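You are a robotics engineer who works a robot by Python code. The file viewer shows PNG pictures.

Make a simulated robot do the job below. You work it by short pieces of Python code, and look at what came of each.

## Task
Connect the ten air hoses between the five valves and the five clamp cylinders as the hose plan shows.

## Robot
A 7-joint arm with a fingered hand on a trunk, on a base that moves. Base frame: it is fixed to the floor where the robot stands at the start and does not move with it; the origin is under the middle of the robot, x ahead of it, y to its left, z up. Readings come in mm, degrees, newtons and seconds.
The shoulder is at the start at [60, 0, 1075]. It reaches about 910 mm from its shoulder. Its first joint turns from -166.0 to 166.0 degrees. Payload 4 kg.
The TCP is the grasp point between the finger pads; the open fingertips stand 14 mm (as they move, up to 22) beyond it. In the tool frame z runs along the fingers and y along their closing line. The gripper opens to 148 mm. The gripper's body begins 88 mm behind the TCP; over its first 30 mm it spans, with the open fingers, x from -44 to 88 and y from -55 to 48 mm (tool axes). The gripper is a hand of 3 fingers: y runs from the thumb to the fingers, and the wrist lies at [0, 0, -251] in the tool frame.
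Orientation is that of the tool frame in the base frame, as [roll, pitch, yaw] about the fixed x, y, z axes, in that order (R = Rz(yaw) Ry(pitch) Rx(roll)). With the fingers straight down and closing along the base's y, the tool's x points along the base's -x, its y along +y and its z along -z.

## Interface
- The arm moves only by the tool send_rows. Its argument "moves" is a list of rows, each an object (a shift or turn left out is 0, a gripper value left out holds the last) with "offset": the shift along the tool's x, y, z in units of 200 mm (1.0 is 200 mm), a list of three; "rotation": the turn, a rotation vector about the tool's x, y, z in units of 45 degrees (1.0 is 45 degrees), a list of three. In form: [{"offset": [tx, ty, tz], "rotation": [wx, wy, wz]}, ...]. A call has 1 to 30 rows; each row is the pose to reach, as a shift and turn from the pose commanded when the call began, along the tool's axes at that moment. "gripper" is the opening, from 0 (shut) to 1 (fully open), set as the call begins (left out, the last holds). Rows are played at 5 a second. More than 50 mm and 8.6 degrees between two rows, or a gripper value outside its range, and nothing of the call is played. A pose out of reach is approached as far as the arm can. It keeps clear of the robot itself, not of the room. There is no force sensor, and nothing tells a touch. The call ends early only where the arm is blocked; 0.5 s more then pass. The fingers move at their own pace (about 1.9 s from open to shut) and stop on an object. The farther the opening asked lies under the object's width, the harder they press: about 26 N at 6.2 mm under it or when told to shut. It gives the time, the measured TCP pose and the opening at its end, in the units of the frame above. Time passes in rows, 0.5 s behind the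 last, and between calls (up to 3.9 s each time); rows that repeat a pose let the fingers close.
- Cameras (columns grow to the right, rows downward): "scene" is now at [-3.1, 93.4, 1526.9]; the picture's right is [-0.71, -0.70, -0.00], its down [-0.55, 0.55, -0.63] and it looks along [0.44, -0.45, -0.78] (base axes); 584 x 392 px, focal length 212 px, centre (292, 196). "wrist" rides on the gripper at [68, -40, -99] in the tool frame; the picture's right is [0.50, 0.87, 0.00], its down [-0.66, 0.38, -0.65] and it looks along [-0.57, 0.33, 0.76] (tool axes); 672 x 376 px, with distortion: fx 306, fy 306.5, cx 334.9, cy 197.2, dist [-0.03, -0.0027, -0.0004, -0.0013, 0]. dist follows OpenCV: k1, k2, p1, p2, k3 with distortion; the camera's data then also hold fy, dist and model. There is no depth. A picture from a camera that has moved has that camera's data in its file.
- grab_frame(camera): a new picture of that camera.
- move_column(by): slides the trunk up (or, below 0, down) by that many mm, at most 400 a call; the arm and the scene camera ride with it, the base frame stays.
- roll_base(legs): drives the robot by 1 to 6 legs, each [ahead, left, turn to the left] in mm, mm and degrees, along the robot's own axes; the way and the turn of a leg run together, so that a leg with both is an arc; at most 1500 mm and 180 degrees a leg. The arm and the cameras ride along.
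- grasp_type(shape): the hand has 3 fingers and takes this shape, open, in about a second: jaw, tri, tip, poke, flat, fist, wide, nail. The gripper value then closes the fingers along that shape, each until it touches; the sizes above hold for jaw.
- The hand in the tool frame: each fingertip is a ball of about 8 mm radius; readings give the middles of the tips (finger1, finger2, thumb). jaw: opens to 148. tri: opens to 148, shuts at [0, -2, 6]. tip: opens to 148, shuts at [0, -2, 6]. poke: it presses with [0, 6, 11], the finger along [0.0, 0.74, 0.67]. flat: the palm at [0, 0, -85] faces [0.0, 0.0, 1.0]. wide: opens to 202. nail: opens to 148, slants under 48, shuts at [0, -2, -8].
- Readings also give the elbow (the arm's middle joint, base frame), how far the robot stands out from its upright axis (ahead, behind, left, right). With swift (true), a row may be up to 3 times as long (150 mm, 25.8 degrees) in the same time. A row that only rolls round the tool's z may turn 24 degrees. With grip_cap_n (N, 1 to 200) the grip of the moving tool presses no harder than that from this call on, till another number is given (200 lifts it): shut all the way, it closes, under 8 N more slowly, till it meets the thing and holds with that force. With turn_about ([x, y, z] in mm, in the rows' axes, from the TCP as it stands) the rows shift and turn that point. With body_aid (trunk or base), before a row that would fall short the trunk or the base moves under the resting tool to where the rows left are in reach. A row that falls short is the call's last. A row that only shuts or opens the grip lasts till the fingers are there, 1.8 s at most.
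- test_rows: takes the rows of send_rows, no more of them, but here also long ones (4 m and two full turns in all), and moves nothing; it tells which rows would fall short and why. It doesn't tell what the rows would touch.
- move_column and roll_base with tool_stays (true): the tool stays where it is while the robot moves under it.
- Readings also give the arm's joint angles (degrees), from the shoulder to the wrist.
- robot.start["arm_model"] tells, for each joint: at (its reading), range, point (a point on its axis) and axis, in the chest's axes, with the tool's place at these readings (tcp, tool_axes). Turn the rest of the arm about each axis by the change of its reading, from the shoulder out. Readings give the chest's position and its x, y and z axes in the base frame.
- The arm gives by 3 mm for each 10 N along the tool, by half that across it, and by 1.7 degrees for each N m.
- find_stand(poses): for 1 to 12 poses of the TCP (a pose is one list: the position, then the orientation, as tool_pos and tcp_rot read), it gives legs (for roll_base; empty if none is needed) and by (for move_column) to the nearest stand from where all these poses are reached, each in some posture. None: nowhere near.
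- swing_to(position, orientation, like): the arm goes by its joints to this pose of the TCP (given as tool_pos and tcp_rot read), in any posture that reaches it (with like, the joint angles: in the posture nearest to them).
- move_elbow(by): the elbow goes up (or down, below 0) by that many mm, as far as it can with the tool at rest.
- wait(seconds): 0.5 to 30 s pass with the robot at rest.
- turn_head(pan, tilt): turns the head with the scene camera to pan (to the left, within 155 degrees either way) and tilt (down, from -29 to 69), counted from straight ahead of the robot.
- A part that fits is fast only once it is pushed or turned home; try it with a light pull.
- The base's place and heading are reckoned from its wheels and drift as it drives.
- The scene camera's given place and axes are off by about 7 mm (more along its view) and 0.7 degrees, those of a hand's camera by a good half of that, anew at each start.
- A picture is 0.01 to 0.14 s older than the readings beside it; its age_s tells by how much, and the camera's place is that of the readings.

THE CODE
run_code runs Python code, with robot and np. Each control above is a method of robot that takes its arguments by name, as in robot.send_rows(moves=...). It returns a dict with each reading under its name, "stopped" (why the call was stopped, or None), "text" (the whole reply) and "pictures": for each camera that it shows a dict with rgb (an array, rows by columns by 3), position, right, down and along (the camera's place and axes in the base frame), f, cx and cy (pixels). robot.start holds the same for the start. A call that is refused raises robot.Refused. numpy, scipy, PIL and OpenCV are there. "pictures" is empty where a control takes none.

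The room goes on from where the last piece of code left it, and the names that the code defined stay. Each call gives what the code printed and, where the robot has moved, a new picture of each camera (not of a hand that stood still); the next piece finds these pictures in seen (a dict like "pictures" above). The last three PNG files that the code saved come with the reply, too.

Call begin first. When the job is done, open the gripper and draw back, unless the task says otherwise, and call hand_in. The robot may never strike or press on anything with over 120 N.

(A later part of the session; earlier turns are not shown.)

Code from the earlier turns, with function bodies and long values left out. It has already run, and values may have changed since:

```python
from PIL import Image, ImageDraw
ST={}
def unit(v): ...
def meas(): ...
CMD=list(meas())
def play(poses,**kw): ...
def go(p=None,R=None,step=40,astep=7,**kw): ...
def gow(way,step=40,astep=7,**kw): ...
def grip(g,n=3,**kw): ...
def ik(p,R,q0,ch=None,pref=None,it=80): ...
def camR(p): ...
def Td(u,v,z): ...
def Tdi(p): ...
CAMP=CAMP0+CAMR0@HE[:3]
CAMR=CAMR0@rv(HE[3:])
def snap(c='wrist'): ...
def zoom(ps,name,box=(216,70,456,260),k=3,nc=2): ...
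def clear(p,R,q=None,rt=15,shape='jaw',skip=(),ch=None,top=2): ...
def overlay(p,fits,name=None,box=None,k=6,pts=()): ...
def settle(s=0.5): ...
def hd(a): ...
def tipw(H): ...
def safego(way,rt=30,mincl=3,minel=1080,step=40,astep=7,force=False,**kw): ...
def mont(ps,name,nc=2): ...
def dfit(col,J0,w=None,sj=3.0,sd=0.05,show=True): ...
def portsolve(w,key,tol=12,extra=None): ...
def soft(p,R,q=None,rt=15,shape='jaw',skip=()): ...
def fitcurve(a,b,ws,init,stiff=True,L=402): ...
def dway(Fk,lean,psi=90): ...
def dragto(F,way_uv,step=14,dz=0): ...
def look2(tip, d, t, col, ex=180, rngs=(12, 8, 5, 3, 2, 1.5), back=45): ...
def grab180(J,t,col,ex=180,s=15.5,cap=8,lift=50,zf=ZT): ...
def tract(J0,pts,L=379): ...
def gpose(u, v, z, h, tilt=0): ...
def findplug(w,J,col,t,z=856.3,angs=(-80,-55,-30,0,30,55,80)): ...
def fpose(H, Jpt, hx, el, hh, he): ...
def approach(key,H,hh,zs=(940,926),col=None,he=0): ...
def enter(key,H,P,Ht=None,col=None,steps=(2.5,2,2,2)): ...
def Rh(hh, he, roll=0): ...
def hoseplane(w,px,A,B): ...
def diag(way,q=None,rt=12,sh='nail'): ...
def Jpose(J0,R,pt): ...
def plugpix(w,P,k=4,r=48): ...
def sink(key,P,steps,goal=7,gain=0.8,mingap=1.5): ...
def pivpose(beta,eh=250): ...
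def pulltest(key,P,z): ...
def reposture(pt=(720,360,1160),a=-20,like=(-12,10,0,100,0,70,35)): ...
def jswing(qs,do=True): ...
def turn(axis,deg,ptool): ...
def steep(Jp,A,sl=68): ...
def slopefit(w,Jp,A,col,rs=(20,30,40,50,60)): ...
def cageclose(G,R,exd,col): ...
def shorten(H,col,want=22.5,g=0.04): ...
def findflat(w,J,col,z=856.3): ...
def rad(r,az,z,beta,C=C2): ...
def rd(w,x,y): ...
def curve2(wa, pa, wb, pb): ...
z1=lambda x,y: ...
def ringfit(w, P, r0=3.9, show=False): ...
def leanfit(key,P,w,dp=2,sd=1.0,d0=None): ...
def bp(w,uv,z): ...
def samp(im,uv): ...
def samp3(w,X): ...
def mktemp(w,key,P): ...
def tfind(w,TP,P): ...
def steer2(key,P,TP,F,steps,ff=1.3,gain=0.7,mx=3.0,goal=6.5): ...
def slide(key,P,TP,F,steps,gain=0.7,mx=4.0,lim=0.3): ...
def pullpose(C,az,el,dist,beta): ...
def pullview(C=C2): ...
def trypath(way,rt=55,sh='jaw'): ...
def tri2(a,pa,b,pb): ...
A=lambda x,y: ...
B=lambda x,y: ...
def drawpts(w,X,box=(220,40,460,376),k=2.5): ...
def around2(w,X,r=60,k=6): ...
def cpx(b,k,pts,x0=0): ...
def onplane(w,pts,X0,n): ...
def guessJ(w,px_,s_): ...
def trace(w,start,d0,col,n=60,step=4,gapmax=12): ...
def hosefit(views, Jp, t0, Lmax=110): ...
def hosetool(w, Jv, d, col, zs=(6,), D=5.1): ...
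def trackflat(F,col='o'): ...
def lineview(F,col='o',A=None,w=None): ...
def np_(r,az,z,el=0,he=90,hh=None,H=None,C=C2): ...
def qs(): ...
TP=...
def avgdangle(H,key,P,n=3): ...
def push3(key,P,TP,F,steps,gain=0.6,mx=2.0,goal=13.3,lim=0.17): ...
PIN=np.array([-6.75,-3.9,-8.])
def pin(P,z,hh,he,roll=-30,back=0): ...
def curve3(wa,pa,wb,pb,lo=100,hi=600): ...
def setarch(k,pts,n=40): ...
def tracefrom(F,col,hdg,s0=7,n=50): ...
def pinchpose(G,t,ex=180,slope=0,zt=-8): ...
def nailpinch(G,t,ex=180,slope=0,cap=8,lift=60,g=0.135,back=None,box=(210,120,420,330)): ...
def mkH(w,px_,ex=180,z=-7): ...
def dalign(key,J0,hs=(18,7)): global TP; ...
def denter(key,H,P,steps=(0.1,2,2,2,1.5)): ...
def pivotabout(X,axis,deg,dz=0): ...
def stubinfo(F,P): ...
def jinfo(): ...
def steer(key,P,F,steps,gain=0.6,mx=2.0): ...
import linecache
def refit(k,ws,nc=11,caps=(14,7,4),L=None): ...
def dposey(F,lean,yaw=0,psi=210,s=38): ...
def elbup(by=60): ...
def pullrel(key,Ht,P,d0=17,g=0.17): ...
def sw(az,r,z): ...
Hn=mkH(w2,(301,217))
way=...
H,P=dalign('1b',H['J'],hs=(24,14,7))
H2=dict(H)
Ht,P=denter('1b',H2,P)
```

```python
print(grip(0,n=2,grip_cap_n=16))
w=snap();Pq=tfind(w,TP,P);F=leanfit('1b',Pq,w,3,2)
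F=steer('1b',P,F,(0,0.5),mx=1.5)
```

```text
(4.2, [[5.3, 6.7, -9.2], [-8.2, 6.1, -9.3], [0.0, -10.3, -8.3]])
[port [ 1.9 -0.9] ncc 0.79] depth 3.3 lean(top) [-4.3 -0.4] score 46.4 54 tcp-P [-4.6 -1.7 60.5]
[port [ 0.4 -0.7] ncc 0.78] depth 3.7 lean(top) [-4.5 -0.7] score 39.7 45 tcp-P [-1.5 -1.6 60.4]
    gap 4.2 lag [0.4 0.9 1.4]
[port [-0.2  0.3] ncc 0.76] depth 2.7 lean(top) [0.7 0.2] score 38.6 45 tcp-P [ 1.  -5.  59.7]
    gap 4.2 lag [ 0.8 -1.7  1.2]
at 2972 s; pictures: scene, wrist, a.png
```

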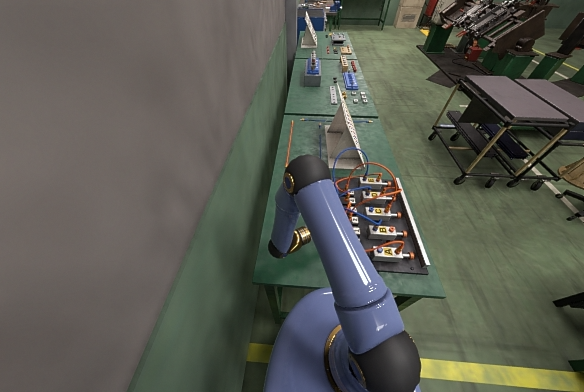

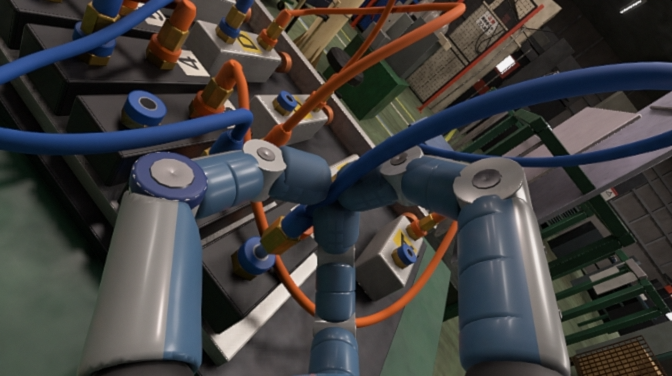

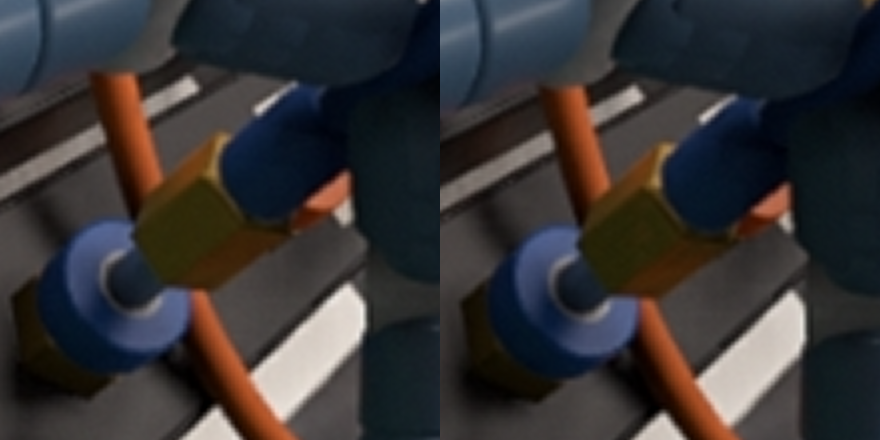

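```python
F=steer('1b',P,F,(1.5,1.5,1.5,1.5),mx=1.5)
```

```text
[port [0.  0.5] ncc 0.76] depth 4.5 lean(top) [-5.2  0.3] score 36.5 42 tcp-P [ 0.2 -3.8 58.9]
    gap 4.2 lag [ 0.7 -0.2  1.9]
[port [1. 0.] ncc 0.74] depth 4.5 lean(top) [-4.   1.5] score 33.6 36 tcp-P [ 0.5 -2.5 56.5]
    gap 4.2 lag [0.4 0.7 1. ]
[port [ 1.7 -0.5] ncc 0.75] depth 5.0 lean(top) [-3.1  0.7] score 37.1 42 tcp-P [ 2.5 -4.  55.6]
    gap 4.2 lag [ 1.3 -0.9  1.6]
[port [1.4 0.6] ncc 0.72] depth 5.3 lean(top) [-3.8  1. ] score 36.8 42 tcp-P [ 2.9 -3.9 54.1]
    gap 3.7 lag [-0.1  0.6  1.6]
at 2975 s; pictures: scene, wrist, a.png
```

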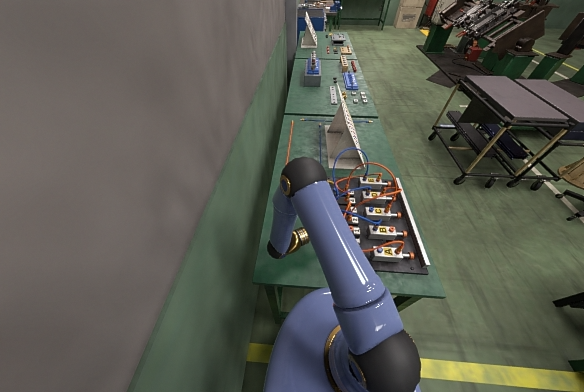

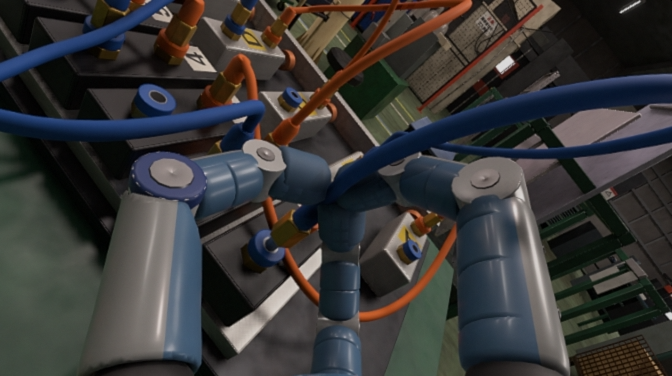

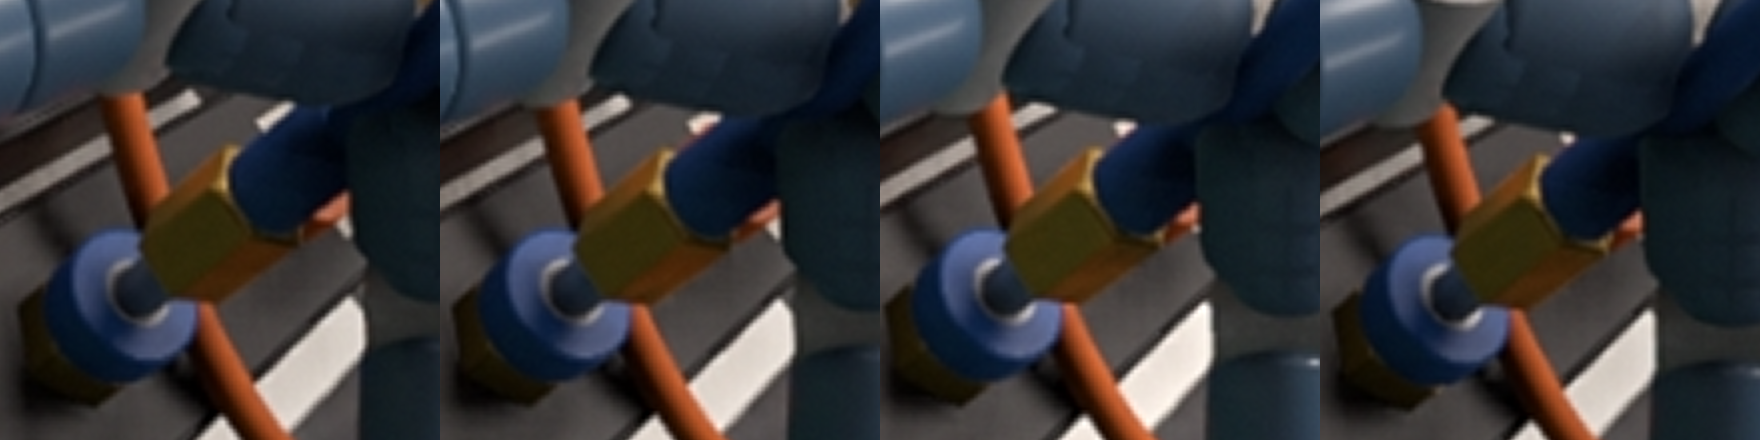

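```python
P=P+Td(1,0,0)
F=steer('1b',P,F,(-0.5,0,0),gain=0.8,mx=1.8)
print([Tdi(meas()[0]+meas()[1]@np.array(t)-P) for t in ST['fingertips']])
```

```text
[port [-1.2 -0.4] ncc 0.73] depth 4.9 lean(top) [-2.1 -0.7] score 31.5 38 tcp-P [ 5.9 -4.  55.1]
    gap 3.7 lag [0.2 0.1 2.1]
[port [-1.5 -0.4] ncc 0.70] depth 4.6 lean(top) [ 0.4 -0.8] score 26.6 31 tcp-P [ 6.7 -3.7 53.8]
    gap 3.7 lag [-0.3  0.1  0.8]
[port [-1.2  0. ] ncc 0.71] depth 5.4 lean(top) [ 1.  -0.7] score 32.8 41 tcp-P [ 7.6 -4.3 53.9]
    gap 3.6 lag [ 0.7 -0.8  0.9]
[array([11.3,  4.7, 60.4]), array([10.3,  7.9, 51.7]), array([18.4, -8. , 51.9])]
at 2976 s; pictures: scene, wrist, a.png
```

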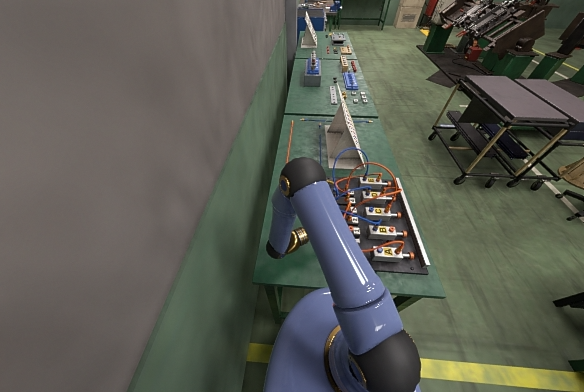

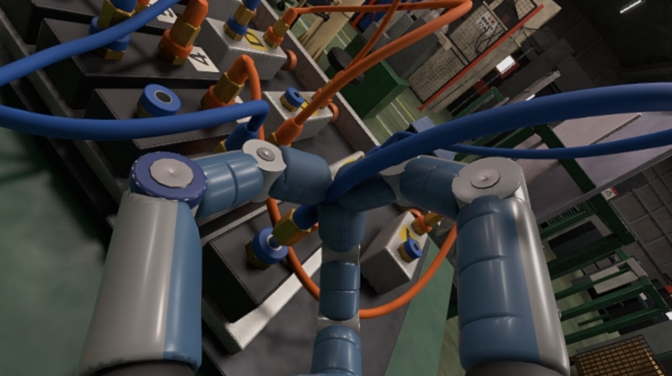

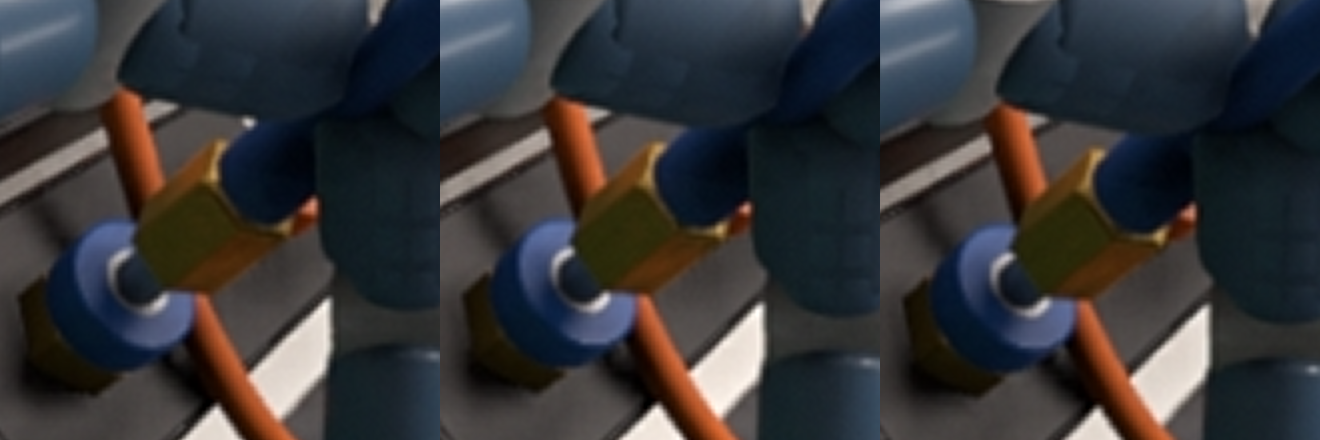

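```python
P=P+Td(-1,0,0)
def pinchpt(): 
    t_=np.array(ST['fingertips']);return Tdi(meas()[0]+meas()[1]@((t_[1]+t_[2])/2)-P)
print(grip(0,n=2,grip_cap_n=7));ims=[]
for d in ((-3.5,0,2.2),(-3.5,-0.5,1.5),(-3,-0.5,0.6)):
    go(CMD[0]+Td(*d),step=1.5);w=snap();Pq=tfind(w,TP,P);F=leanfit('1b',Pq,w,F['depth'],3,F['d']);print('   pinch',pinchpt(),ST['finger_gap']);ims.append(plugpix(w,P+[0,0,10],4,55))
    if F['depth']<2.5 or np.linalg.norm(F['d'][:2])>0.2: break
mont(ims,'a.png',3)
```

```text
(3.4, [[5.1, 6.3, -9.0], [-4.8, 6.9, -9.1], [-0.1, -9.7, -8.1]])
[port [-1.8  1. ] ncc 0.74] depth 4.9 lean(top) [-2.3  0.2] score 34.1 38 tcp-P [ 5.2 -4.  56.3]
   pinch [11.4  0.3 53.5] 4.2
[port [ 0.5 -0.8] ncc 0.77] depth 4.6 lean(top) [-6.4 -0.3] score 47.6 53 tcp-P [ 0.2 -3.4 56.6]
   pinch [ 8.7 -0.8 53.8] 4.2
[port [-1.4 -0.8] ncc 0.79] depth 3.9 lean(top) [-8.6 -0.6] score 32.6 39 tcp-P [-0.3 -4.4 56.8]
   pinch [ 6.3 -1.8 54. ] 4.2
at 2980 s; pictures: scene, wrist, a.png
```

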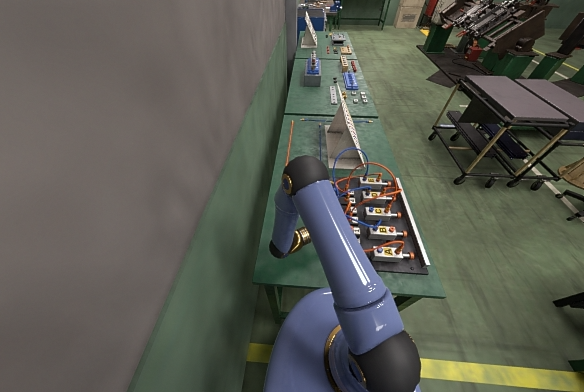

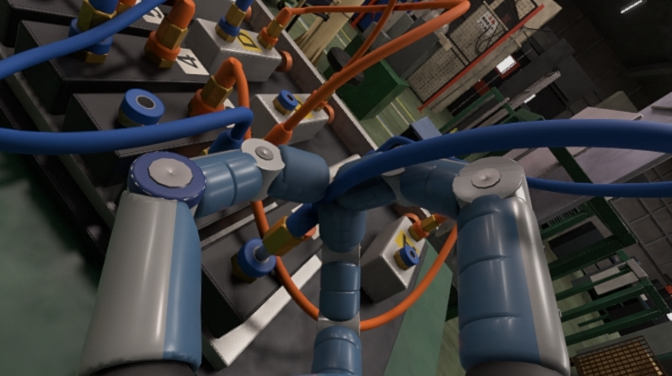

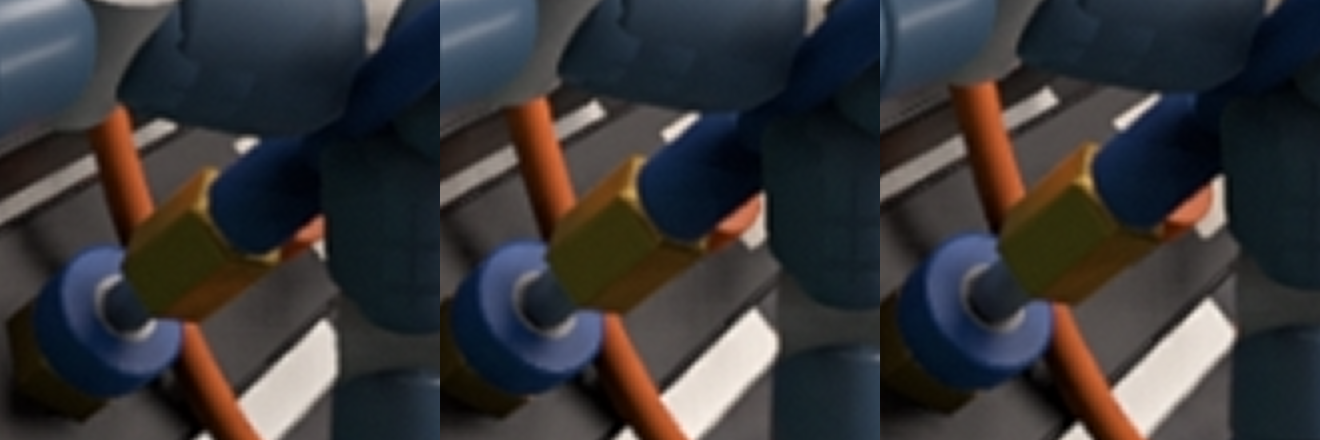

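```python
go(CMD[0]+Td(6.5,1,-1.5),step=1.5);print(grip(0,n=2,grip_cap_n=22))
F=steer('1b',P,F,(0.5,),gain=0.8,mx=1.8);print('   pinch',pinchpt())
def wiggle(dz,r=1.3,n=8):
    c=CMD[0].copy();R=CMD[1].copy()
    play([(c+Td(r*np.cos(a),r*np.sin(a),-dz*min(1,(i+1)/3)),R) for i,a in enumerate(np.linspace(0,2*np.pi,n,endpoint=False))]+[(c-[0,0,dz],R)])
ims=[]
for i in range(2):
    wiggle(1.5);w=snap();Pq=tfind(w,TP,P);F=leanfit('1b',Pq,w,F['depth']+1,3,F['d']);print('   pinch',pinchpt(),ST['finger_gap']);ims.append(plugpix(w,P+[0,0,10],4,55))
    e=F['d']*[1,1,0]*38*0.8;go(CMD[0]+e*min(1,2/np.linalg.norm(e)),step=1.5)
mont(ims,'a.png',2)
```

```text
(3.6, [[6.1, 6.4, -9.7], [-4.6, 7.2, -9.7], [0.4, -9.6, -8.3]])
[port [0.1 0.3] ncc 0.74] depth 4.6 lean(top) [-2.5  0. ] score 39.1 43 tcp-P [ 4.9 -4.7 56. ]
    gap 3.2 lag [-0.1 -1.   0.7]
   pinch [13.1 -0.2 53.9]
[port [ 0.5 -0.2] ncc 0.71] depth 5.1 lean(top) [-2.2  1. ] score 30.5 36 tcp-P [ 4.8 -3.3 54.6]
   pinch [13.4  0.6 52.5] 3.2
[port [ 0.2 -0.5] ncc 0.66] depth 6.6 lean(top) [-0.2 -0. ] score 32.1 39 tcp-P [ 7.3 -3.6 53.5]
   pinch [15.5  0.1 51.4] 3.1
at 2987 s; pictures: scene, wrist, a.png
```

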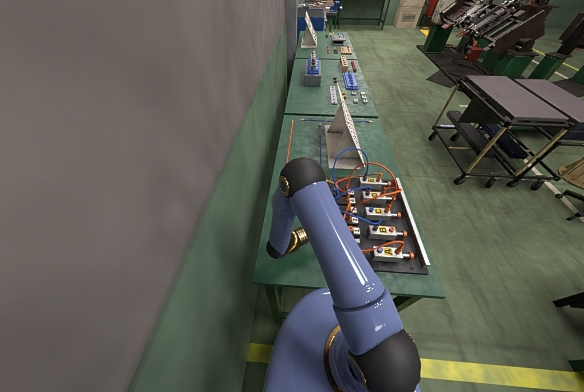

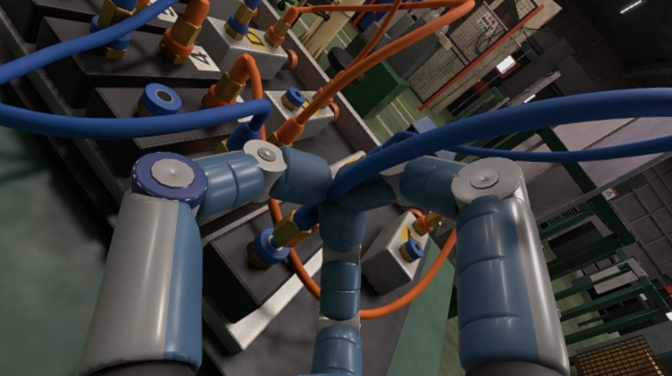

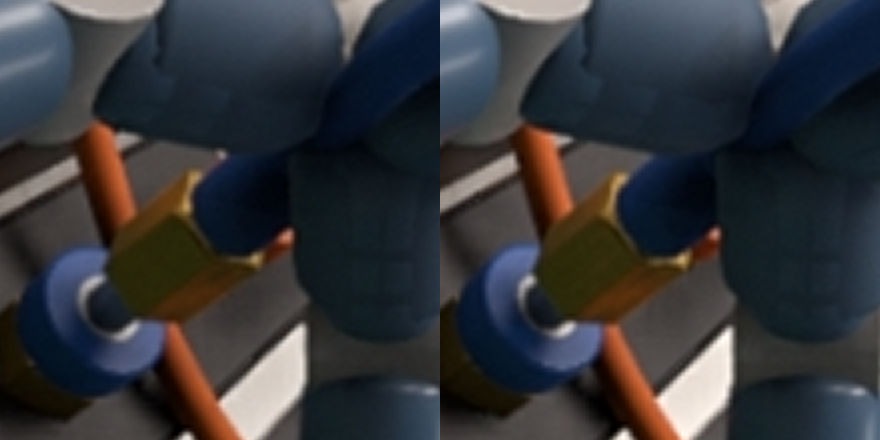

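```python
def workin(key,P,F,n=3,dz=1.5,goal=8.7,r=1.3):
    ims=[]
    for i in range(n):
        wiggle(dz,r);w=snap();Pq=tfind(w,TP,P);Pq=P+np.clip(Pq-P,-1.5,1.5);F=leanfit(key,Pq,w,F['depth']+1,3,F['d']);print('   pinch',pinchpt(),ST['finger_gap'],'lag',Tdi(meas()[0]-CMD[0]));ims.append(plugpix(w,P+[0,0,10],4,55))
        e=F['d']*[1,1,0]*38*0.8;go(CMD[0]+e*min(1,2/np.linalg.norm(e)),step=1.5)
        if F['depth']>goal or ST['finger_gap']<1.5: break
    mont(ims,'a.png',min(4,len(ims)));return F
F=workin('1b',P,F)
```

```text
[port [0.5 0.6] ncc 0.62] depth 7.6 lean(top) [-0.9 -0.7] score 29.3 34 tcp-P [ 6.9 -4.4 51.4]
   pinch [15.5  0.4 49.3] 3.1 lag [1.  0.1 0.6]
[port [-0.2 -0.5] ncc 0.58] depth 6.8 lean(top) [1.6 0.3] score 34.4 42 tcp-P [ 8.4 -1.5 51.4]
   pinch [16.8  2.1 48.8] 3.2 lag [1.5 1.5 2.1]
[port [1.2 0.2] ncc 0.56] depth 8.3 lean(top) [-3.4  1. ] score 35.4 40 tcp-P [ 5.7 -2.7 49.4]
   pinch [15.2  2.  47.3] 3.1 lag [0.9 1.2 1.6]
at 2996 s; pictures: scene, wrist, a.png
```

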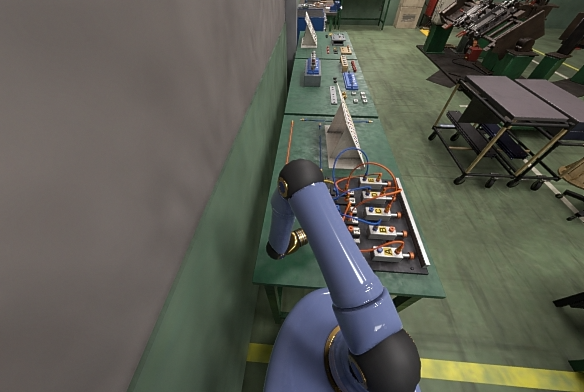

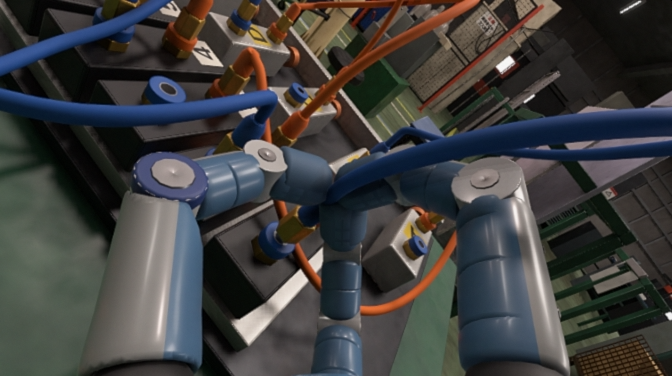

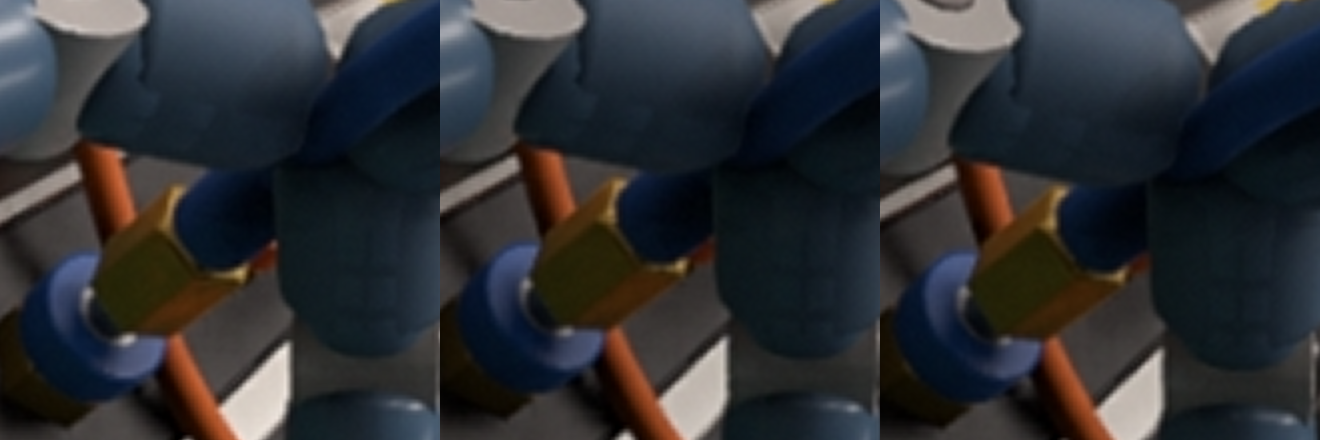

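```python
F=workin('1b',P,F,n=1)
print(grip(0,n=2,grip_cap_n=6));ims=[]
for d in ((-3,-0.5,2.5),(-3,-0.5,1.5),(-3,-0.5,1.0),(-3,0,0.3)):
    go(CMD[0]+Td(*d),step=1.5);w=snap();Pq=tfind(w,TP,P);Pq=P+np.clip(Pq-P,-1.5,1.5);F=leanfit('1b',Pq,w,F['depth'],3,F['d']);print('   pinch',pinchpt(),ST['finger_gap'],Tdi(meas()[0]-CMD[0]));ims.append(plugpix(w,P+[0,0,10],4,55))
    if F['depth']<5.5 or np.linalg.norm(F['d'][:2])>0.12: break
mont(ims,'a.png',4)
```

```text
[port [0.8 0.2] ncc 0.54] depth 8.7 lean(top) [-0.8 -0.5] score 34.4 42 tcp-P [ 7.6 -5.  47.6]
   pinch [16.7 -0.4 45.5] 2.9 lag [ 0.6 -0.6  1.3]
(2.7, [[7.2, 5.6, -8.8], [-4.2, 6.2, -8.9], [0.4, -9.7, -8.6]])
[port [0.2 0.1] ncc 0.59] depth 8.3 lean(top) [-3.1 -1.4] score 36.5 43 tcp-P [ 6.9 -2.2 50.9]
   pinch [14.6  2.3 49.4] 2.8 [1.9 2.4 2.1]
[port [ 0.4 -0.1] ncc 0.63] depth 7.8 lean(top) [-3.9 -1.4] score 47.4 55 tcp-P [ 2.3 -4.  51.5]
   pinch [10.3  0.3 50. ] 2.8 [0.6 1.  1.2]
[port [ 1.4 -0.3] ncc 0.67] depth 8.8 lean(top) [-6.8 -1.5] score 42.3 50 tcp-P [-0.2 -5.1 51.7]
   pinch [ 9.  -1.6 49.7] 2.8 [2.  0.1 0.4]
at 3001 s; pictures: scene, wrist, a.png
```

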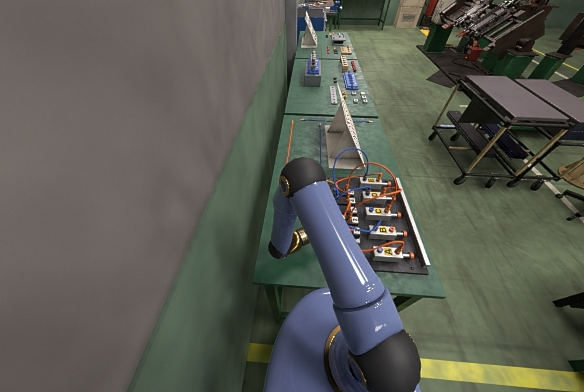

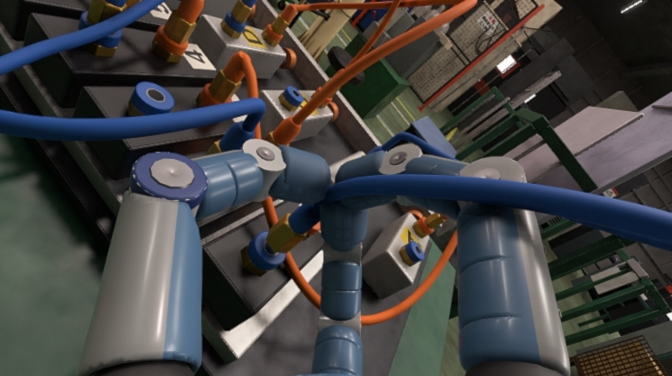

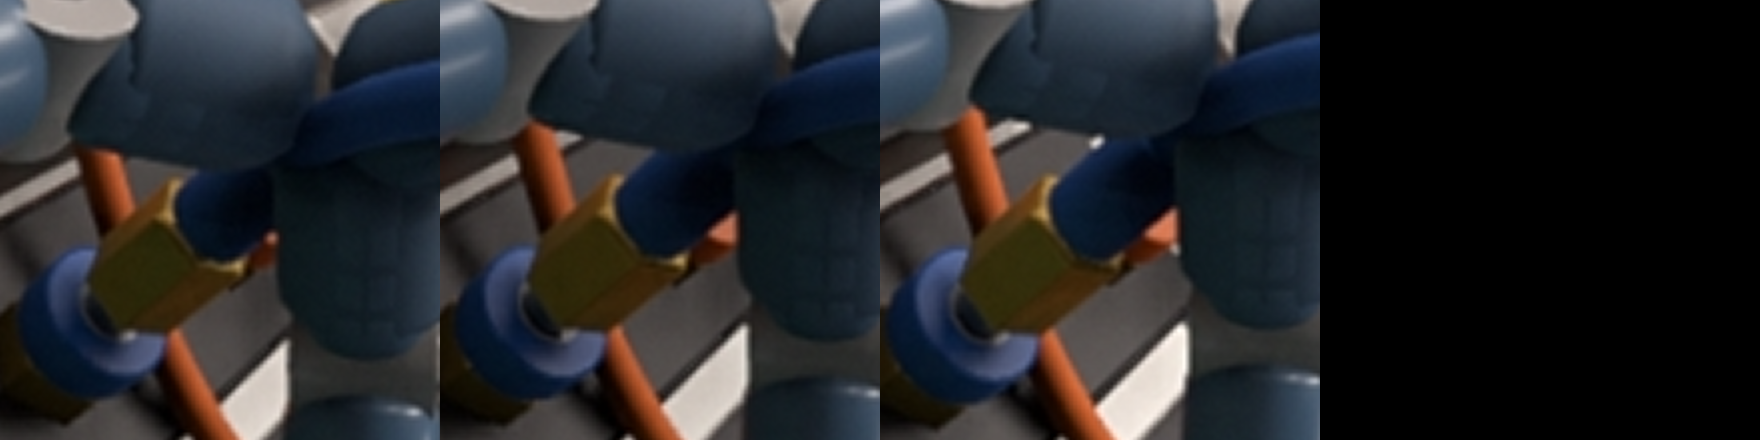

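```python
go(CMD[0]+Td(5,1,-2.5),step=1.5);print(grip(0,n=2,grip_cap_n=20));F=workin('1b',P,F,n=1,dz=1.5)
print(PIN)
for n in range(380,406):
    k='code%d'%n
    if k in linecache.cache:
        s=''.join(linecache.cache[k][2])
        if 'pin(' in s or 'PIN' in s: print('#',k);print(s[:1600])
```

```text
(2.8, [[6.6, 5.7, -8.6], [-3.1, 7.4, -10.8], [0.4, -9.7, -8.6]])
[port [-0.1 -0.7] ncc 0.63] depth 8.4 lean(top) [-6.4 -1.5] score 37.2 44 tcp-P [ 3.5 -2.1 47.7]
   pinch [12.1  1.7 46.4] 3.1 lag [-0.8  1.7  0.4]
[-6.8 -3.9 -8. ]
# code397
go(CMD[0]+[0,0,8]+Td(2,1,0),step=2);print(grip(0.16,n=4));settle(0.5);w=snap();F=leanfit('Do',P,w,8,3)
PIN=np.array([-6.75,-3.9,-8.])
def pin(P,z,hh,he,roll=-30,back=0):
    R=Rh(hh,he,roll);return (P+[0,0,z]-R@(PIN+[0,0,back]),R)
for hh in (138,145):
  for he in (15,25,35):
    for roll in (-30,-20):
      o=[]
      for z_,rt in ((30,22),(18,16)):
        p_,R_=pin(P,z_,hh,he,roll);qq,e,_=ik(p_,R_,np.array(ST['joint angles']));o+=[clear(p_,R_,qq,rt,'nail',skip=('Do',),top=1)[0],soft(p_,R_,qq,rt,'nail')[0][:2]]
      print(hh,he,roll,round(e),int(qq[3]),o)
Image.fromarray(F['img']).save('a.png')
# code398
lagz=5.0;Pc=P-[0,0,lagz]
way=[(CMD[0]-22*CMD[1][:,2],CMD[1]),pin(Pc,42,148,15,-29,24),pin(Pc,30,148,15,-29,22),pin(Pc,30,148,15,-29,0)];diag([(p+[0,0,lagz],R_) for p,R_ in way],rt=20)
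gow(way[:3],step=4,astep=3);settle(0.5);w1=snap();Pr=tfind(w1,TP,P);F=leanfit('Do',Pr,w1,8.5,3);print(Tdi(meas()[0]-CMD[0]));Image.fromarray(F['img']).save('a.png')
at 3006 s; pictures: scene, wrist, a.png
```

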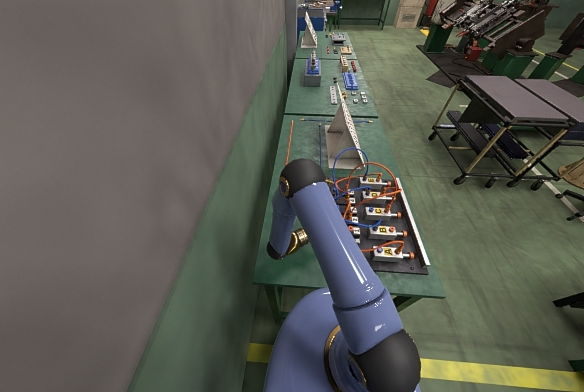

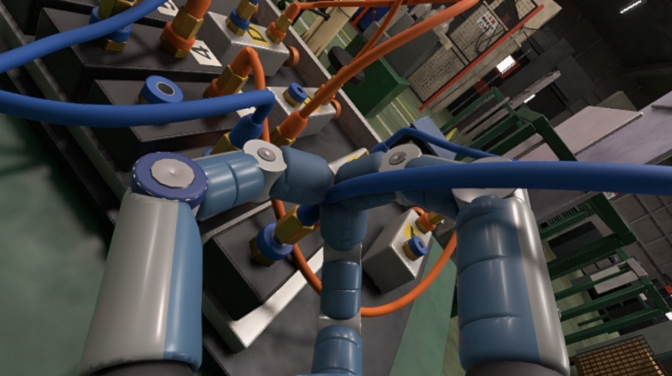

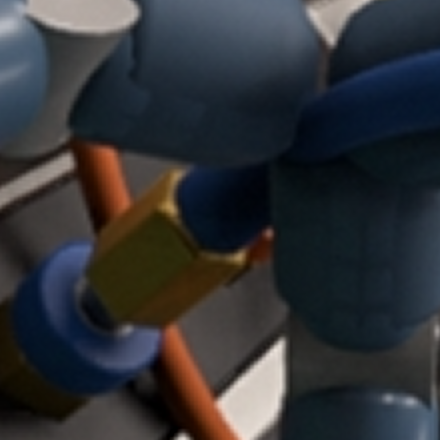

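```python
go(CMD[0]+Td(2,0,0),step=1.5);F=workin('1b',P,F,n=2,dz=1.0,goal=12)
w0=snap();print(grip(0.16,n=4));settle(0.5);w=snap();Pq=tfind(w,TP,P);F=leanfit('1b',P+np.clip(Pq-P,-1.5,1.5),w,8,3);mont([plugpix(w0,P+[0,0,10],5,60),plugpix(w,P+[0,0,10],5,60)],'b.png',2)
for hh in (32,):
  for he in (15,25):
      o=[]
      for z_,rt in ((30,22),(18,16)):
        p_,R_=pin(P,z_,hh,he,-29);qq,e,_=ik(p_,R_,np.array(ST['joint angles']));o+=[clear(p_,R_,qq,rt,'nail',skip=('1b',),top=1)[0],soft(p_,R_,qq,rt,'nail')[0][:2]]
      print(hh,he,round(e),int(qq[3]),o)
```

```text
[port [ 0.3 -0.4] ncc 0.54] depth 8.3 lean(top) [-1.6 -0.7] score 31.5 38 tcp-P [ 8.6 -3.4 46.7]
   pinch [16.9  0.2 45.2] 2.9 lag [0.7 0.2 0.4]
[port [1.2 0.2] ncc 0.49] depth 8.1 lean(top) [-0.2  0.4] score 28.9 35 tcp-P [ 8.7 -1.8 46.3]
   pinch [18.6  2.5 45. ] 2.9 lag [0.9 2.1 1. ]
(24.8, [[17.6, 9.7, -7.9], [-17.3, 9.4, -8.3], [-0.1, -19.4, -8.0]])
[port [1.2 0.2] ncc 0.52] depth 8.0 lean(top) [-1.2 -0.8] score 39.1 44 tcp-P [10.1 -3.  45.1]
32 15 0 123 [(14.9, '2b', 26), (20, 'Ao3o'), (13.2, 'valves', 17), (10, 'Ao3o')]
32 25 0 126 [(16.1, '2b', 26), (22, 'Ao3o'), (16.0, 'valves', 15), (12, 'Ao3o')]
at 3014 s; pictures: scene, wrist, a.png, b.png
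```

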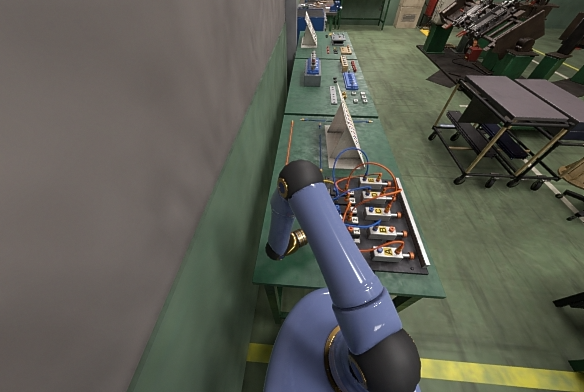

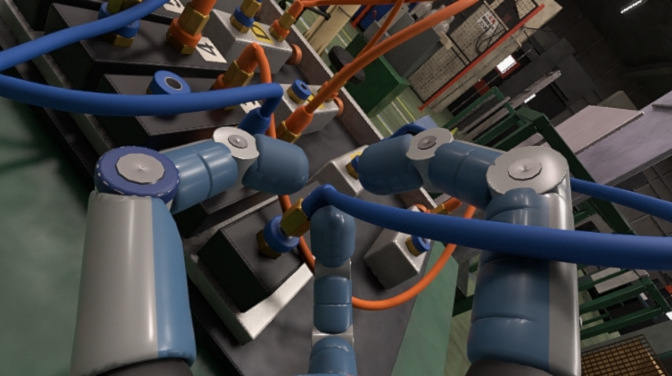

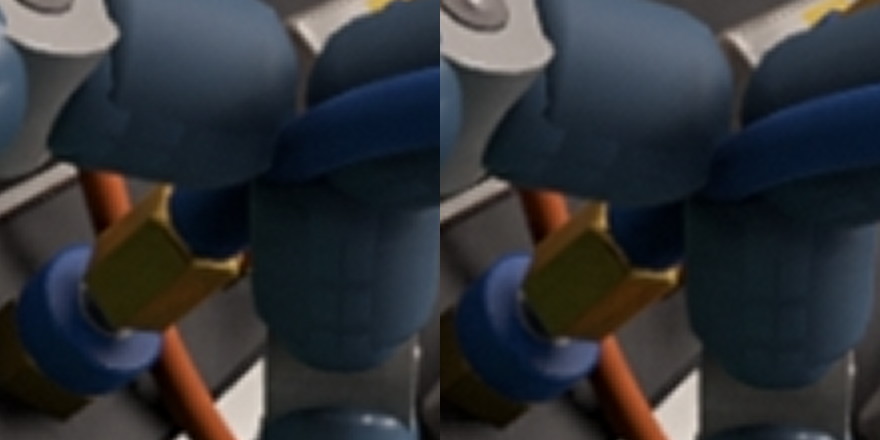

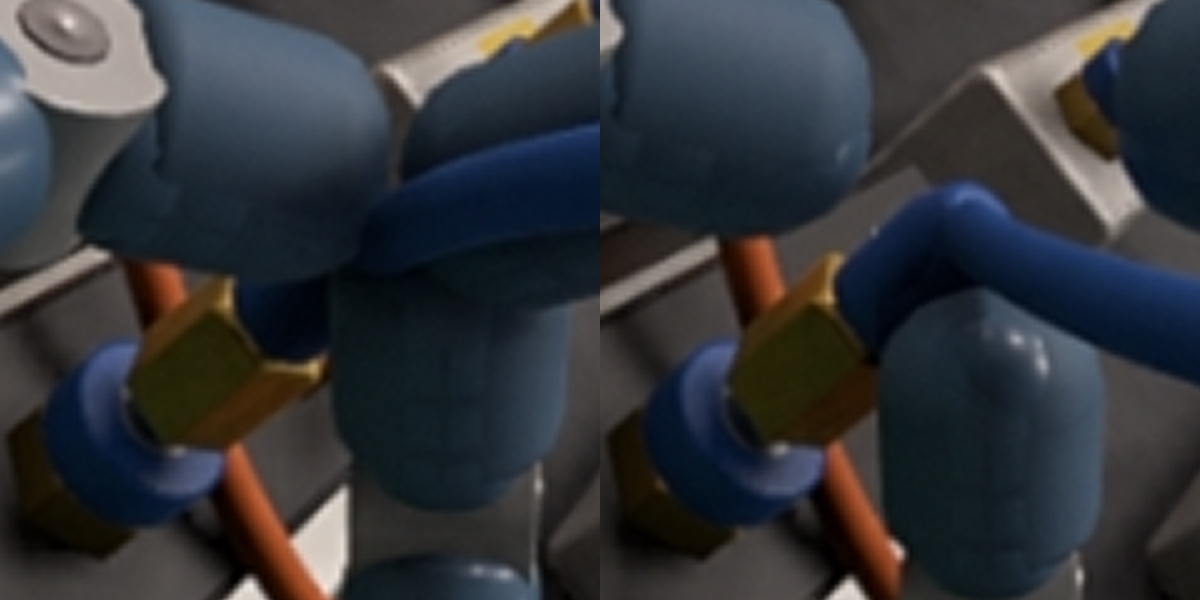

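```python
lag=np.array([0,0,1.0]);Pc=P-lag
way=[pin(Pc,34,32,10,-22,15),pin(Pc,30,32,14,-29,13)]
gow(way,step=4,astep=3);settle(0.5);w1=snap();Pq=tfind(w1,TP,P);F=leanfit('1b',P+np.clip(Pq-P,-1.5,1.5),w1,8,3);print(Tdi(meas()[0]-CMD[0]))
go(*pin(Pc,30,32,14,-29,1),step=4);w2=snap()
print([Tdi(meas()[0]+meas()[1]@np.array(t)-P) for t in ST['fingertips']]);mont([w1,w2],'a.png',2)
```

```text
[port [ 0.8 -0.6] ncc 0.45] depth 8.0 lean(top) [ 3.6 -2.1] score 23.1 25 tcp-P [ 2.7  3.1 37.2]
[ 1.1  0.8 -0.6]
[array([-4.1, -1.9, 56.7]), array([-6.9, 16.1, 27.3]), array([ 10.9, -12.4,  28. ])]
at 3018 s; pictures: scene, wrist, a.png
```

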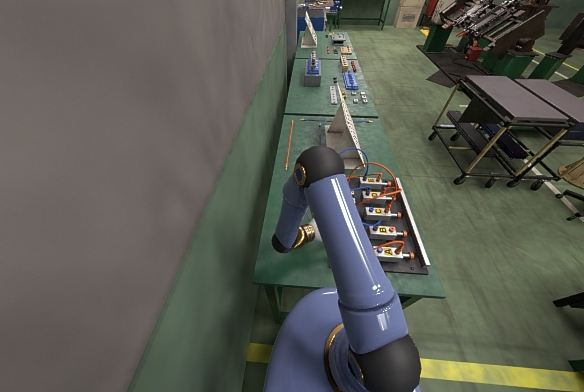

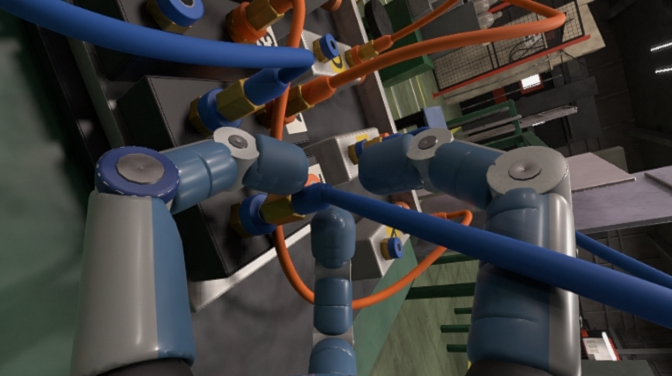

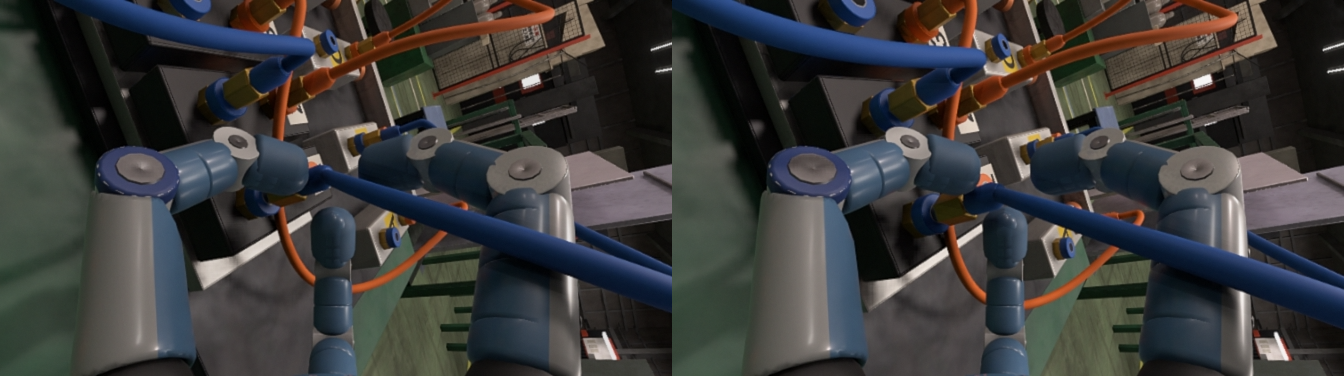

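```python
go(CMD[0]-2*hd(32),step=2);print(grip(0,n=5,grip_cap_n=18));ims=[]
tipsP=lambda:np.array([Tdi(meas()[0]+meas()[1]@np.array(t)-P) for t in ST['fingertips']])
print(tipsP().round(1).tolist());w=snap();ims.append(plugpix(w,P+[0,0,0],4,45))
for i in range(4):
    go(CMD[0]-[0,0,2.5],step=1.5);w=snap();lg=Tdi(meas()[0]-CMD[0]);print('z',tipsP()[:,2].round(1),'lag',lg,ST['finger_gap']);ims.append(plugpix(w,P+[0,0,0],4,45))
    if lg[2]>7: break
mont(ims,'a.png',5)
```

```text
(7.3, [[3.7, 2.2, -9.5], [-8.1, 5.2, -9.8], [0.3, -12.9, -8.8]])
[[-2.0, -0.9, 41.7], [-4.3, 7.5, 33.2], [5.7, -9.8, 31.6]]
z [40.1 35.5 33.3] lag [-1.5 -1.1  3.3] 0.0
z [35.9 33.6 30.6] lag [-2.1 -2.2  2.3] 0.0
z [33.4 31.1 27.8] lag [-1.4 -2.7  2.3] 0.0
z [30.2 27.9 24.6] lag [-1.7 -2.8  1.6] 0.0
at 3024 s; pictures: scene, wrist, a.png
```

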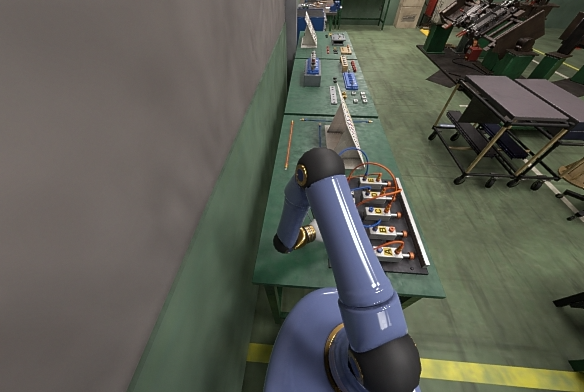

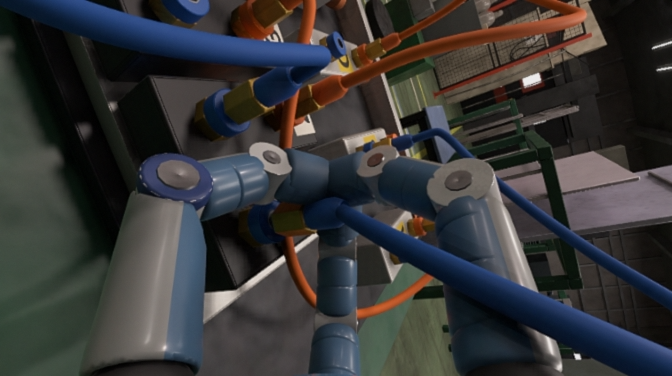

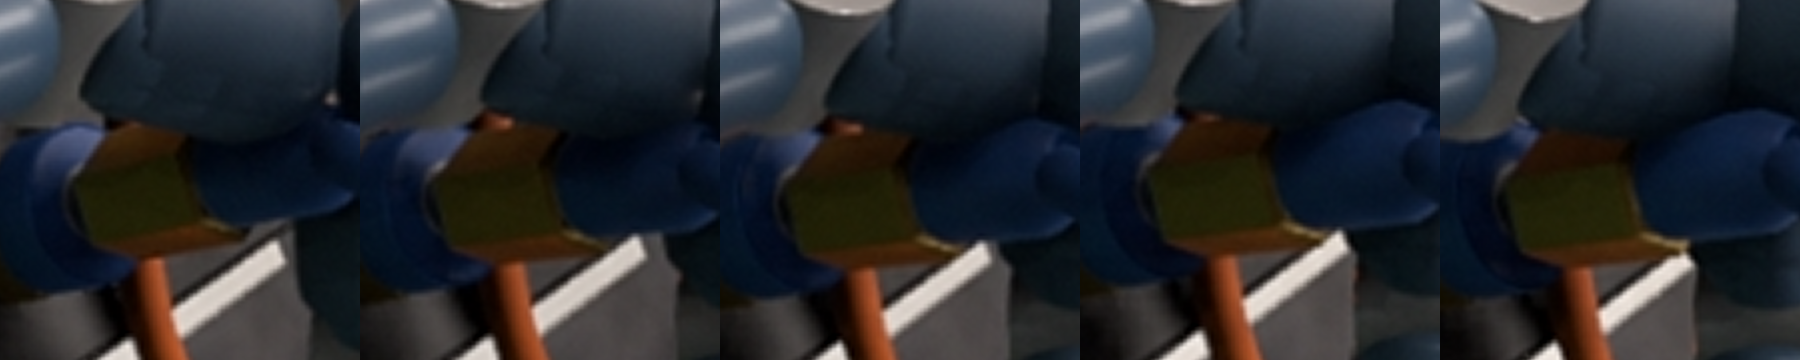

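```python
print(grip(0.16,n=4));go(*pin(Pc,29,32,14,-29,4),step=3);settle(0.5);w=snap()
Pq=tfind(w,TP,P);F=leanfit('1b',P+np.clip(Pq-P,-1.5,1.5),w,9,3);print(tipsP().round(1).tolist());mont([plugpix(w,P+[0,0,5],6,50),overlay(w,[F],k=5,pts=[P])],'a.png',2)
```

```text
(25.1, [[17.7, 10.4, -7.6], [-16.9, 9.8, -8.2], [-0.2, -20.2, -8.0]])
[port [-0.9 -4.8] ncc 0.33] depth 9.7 lean(top) [-0.6  1.4] score 26.3 30 tcp-P [-3.7 -0.1 34.7]
[[-3.5, -0.6, 55.1], [-4.7, 17.7, 26.9], [13.3, -11.5, 26.9]]
at 3027 s; pictures: scene, wrist, a.png
```

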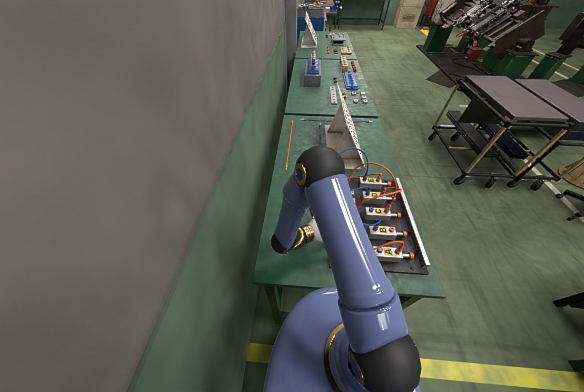

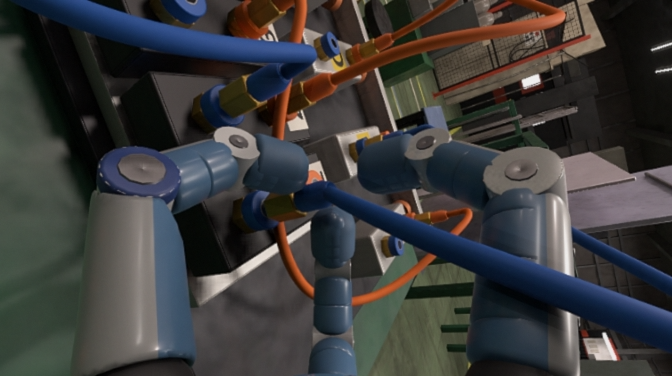

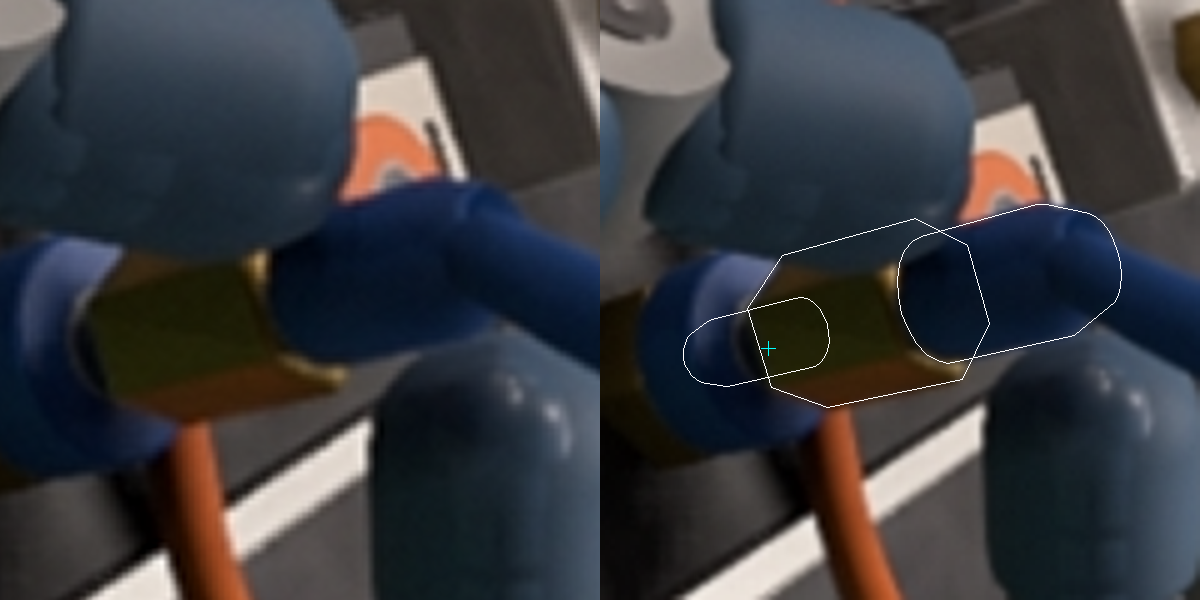

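```python
def intool(w,X):
    Rc=camR(w)@CAMR.T;return Rc.T@(X-np.array(w['position']))+CAMP
S_=intool(w,F['tip']-37*F['d']);print('sleeve in tool',S_)
tgt=np.array([-6.75,-3.9,-5.0]);e=CMD[1]@(S_-tgt);print(Tdi(e))
go(CMD[0]+e,step=2);w=snap();F=leanfit('1b',P+np.clip(tfind(w,TP,P)-P,-1.5,1.5),w,9,2);print('sleeve in tool',intool(w,F['tip']-37*F['d']))
print(grip(0,n=6,grip_cap_n=10));w1=snap();print(tipsP().round(1).tolist(),Tdi(meas()[0]-CMD[0]))
zoom([w,w1],'a.png',(220,110,420,280),3.3,2)
```

```text
sleeve in tool [-8.  -4.1 -3.8]
[-1.  -0.1 -1.5]
[port [-0.6 -4.8] ncc 0.35] depth 7.3 lean(top) [6.7 2. ] score 26.3 31 tcp-P [-4.8 -0.3 33.8]
sleeve in tool [-4.7 -4.7 -7.6]
(9.9, [[6.7, 4.1, -9.1], [-9.4, 6.4, -10.2], [-0.4, -14.9, -9.6]])
[[-0.0, 1.8, 43.9], [-1.7, 12.3, 31.5], [10.5, -7.1, 29.0]] [0.2 0.9 0.9]
at 3029 s; pictures: scene, wrist, a.png
```

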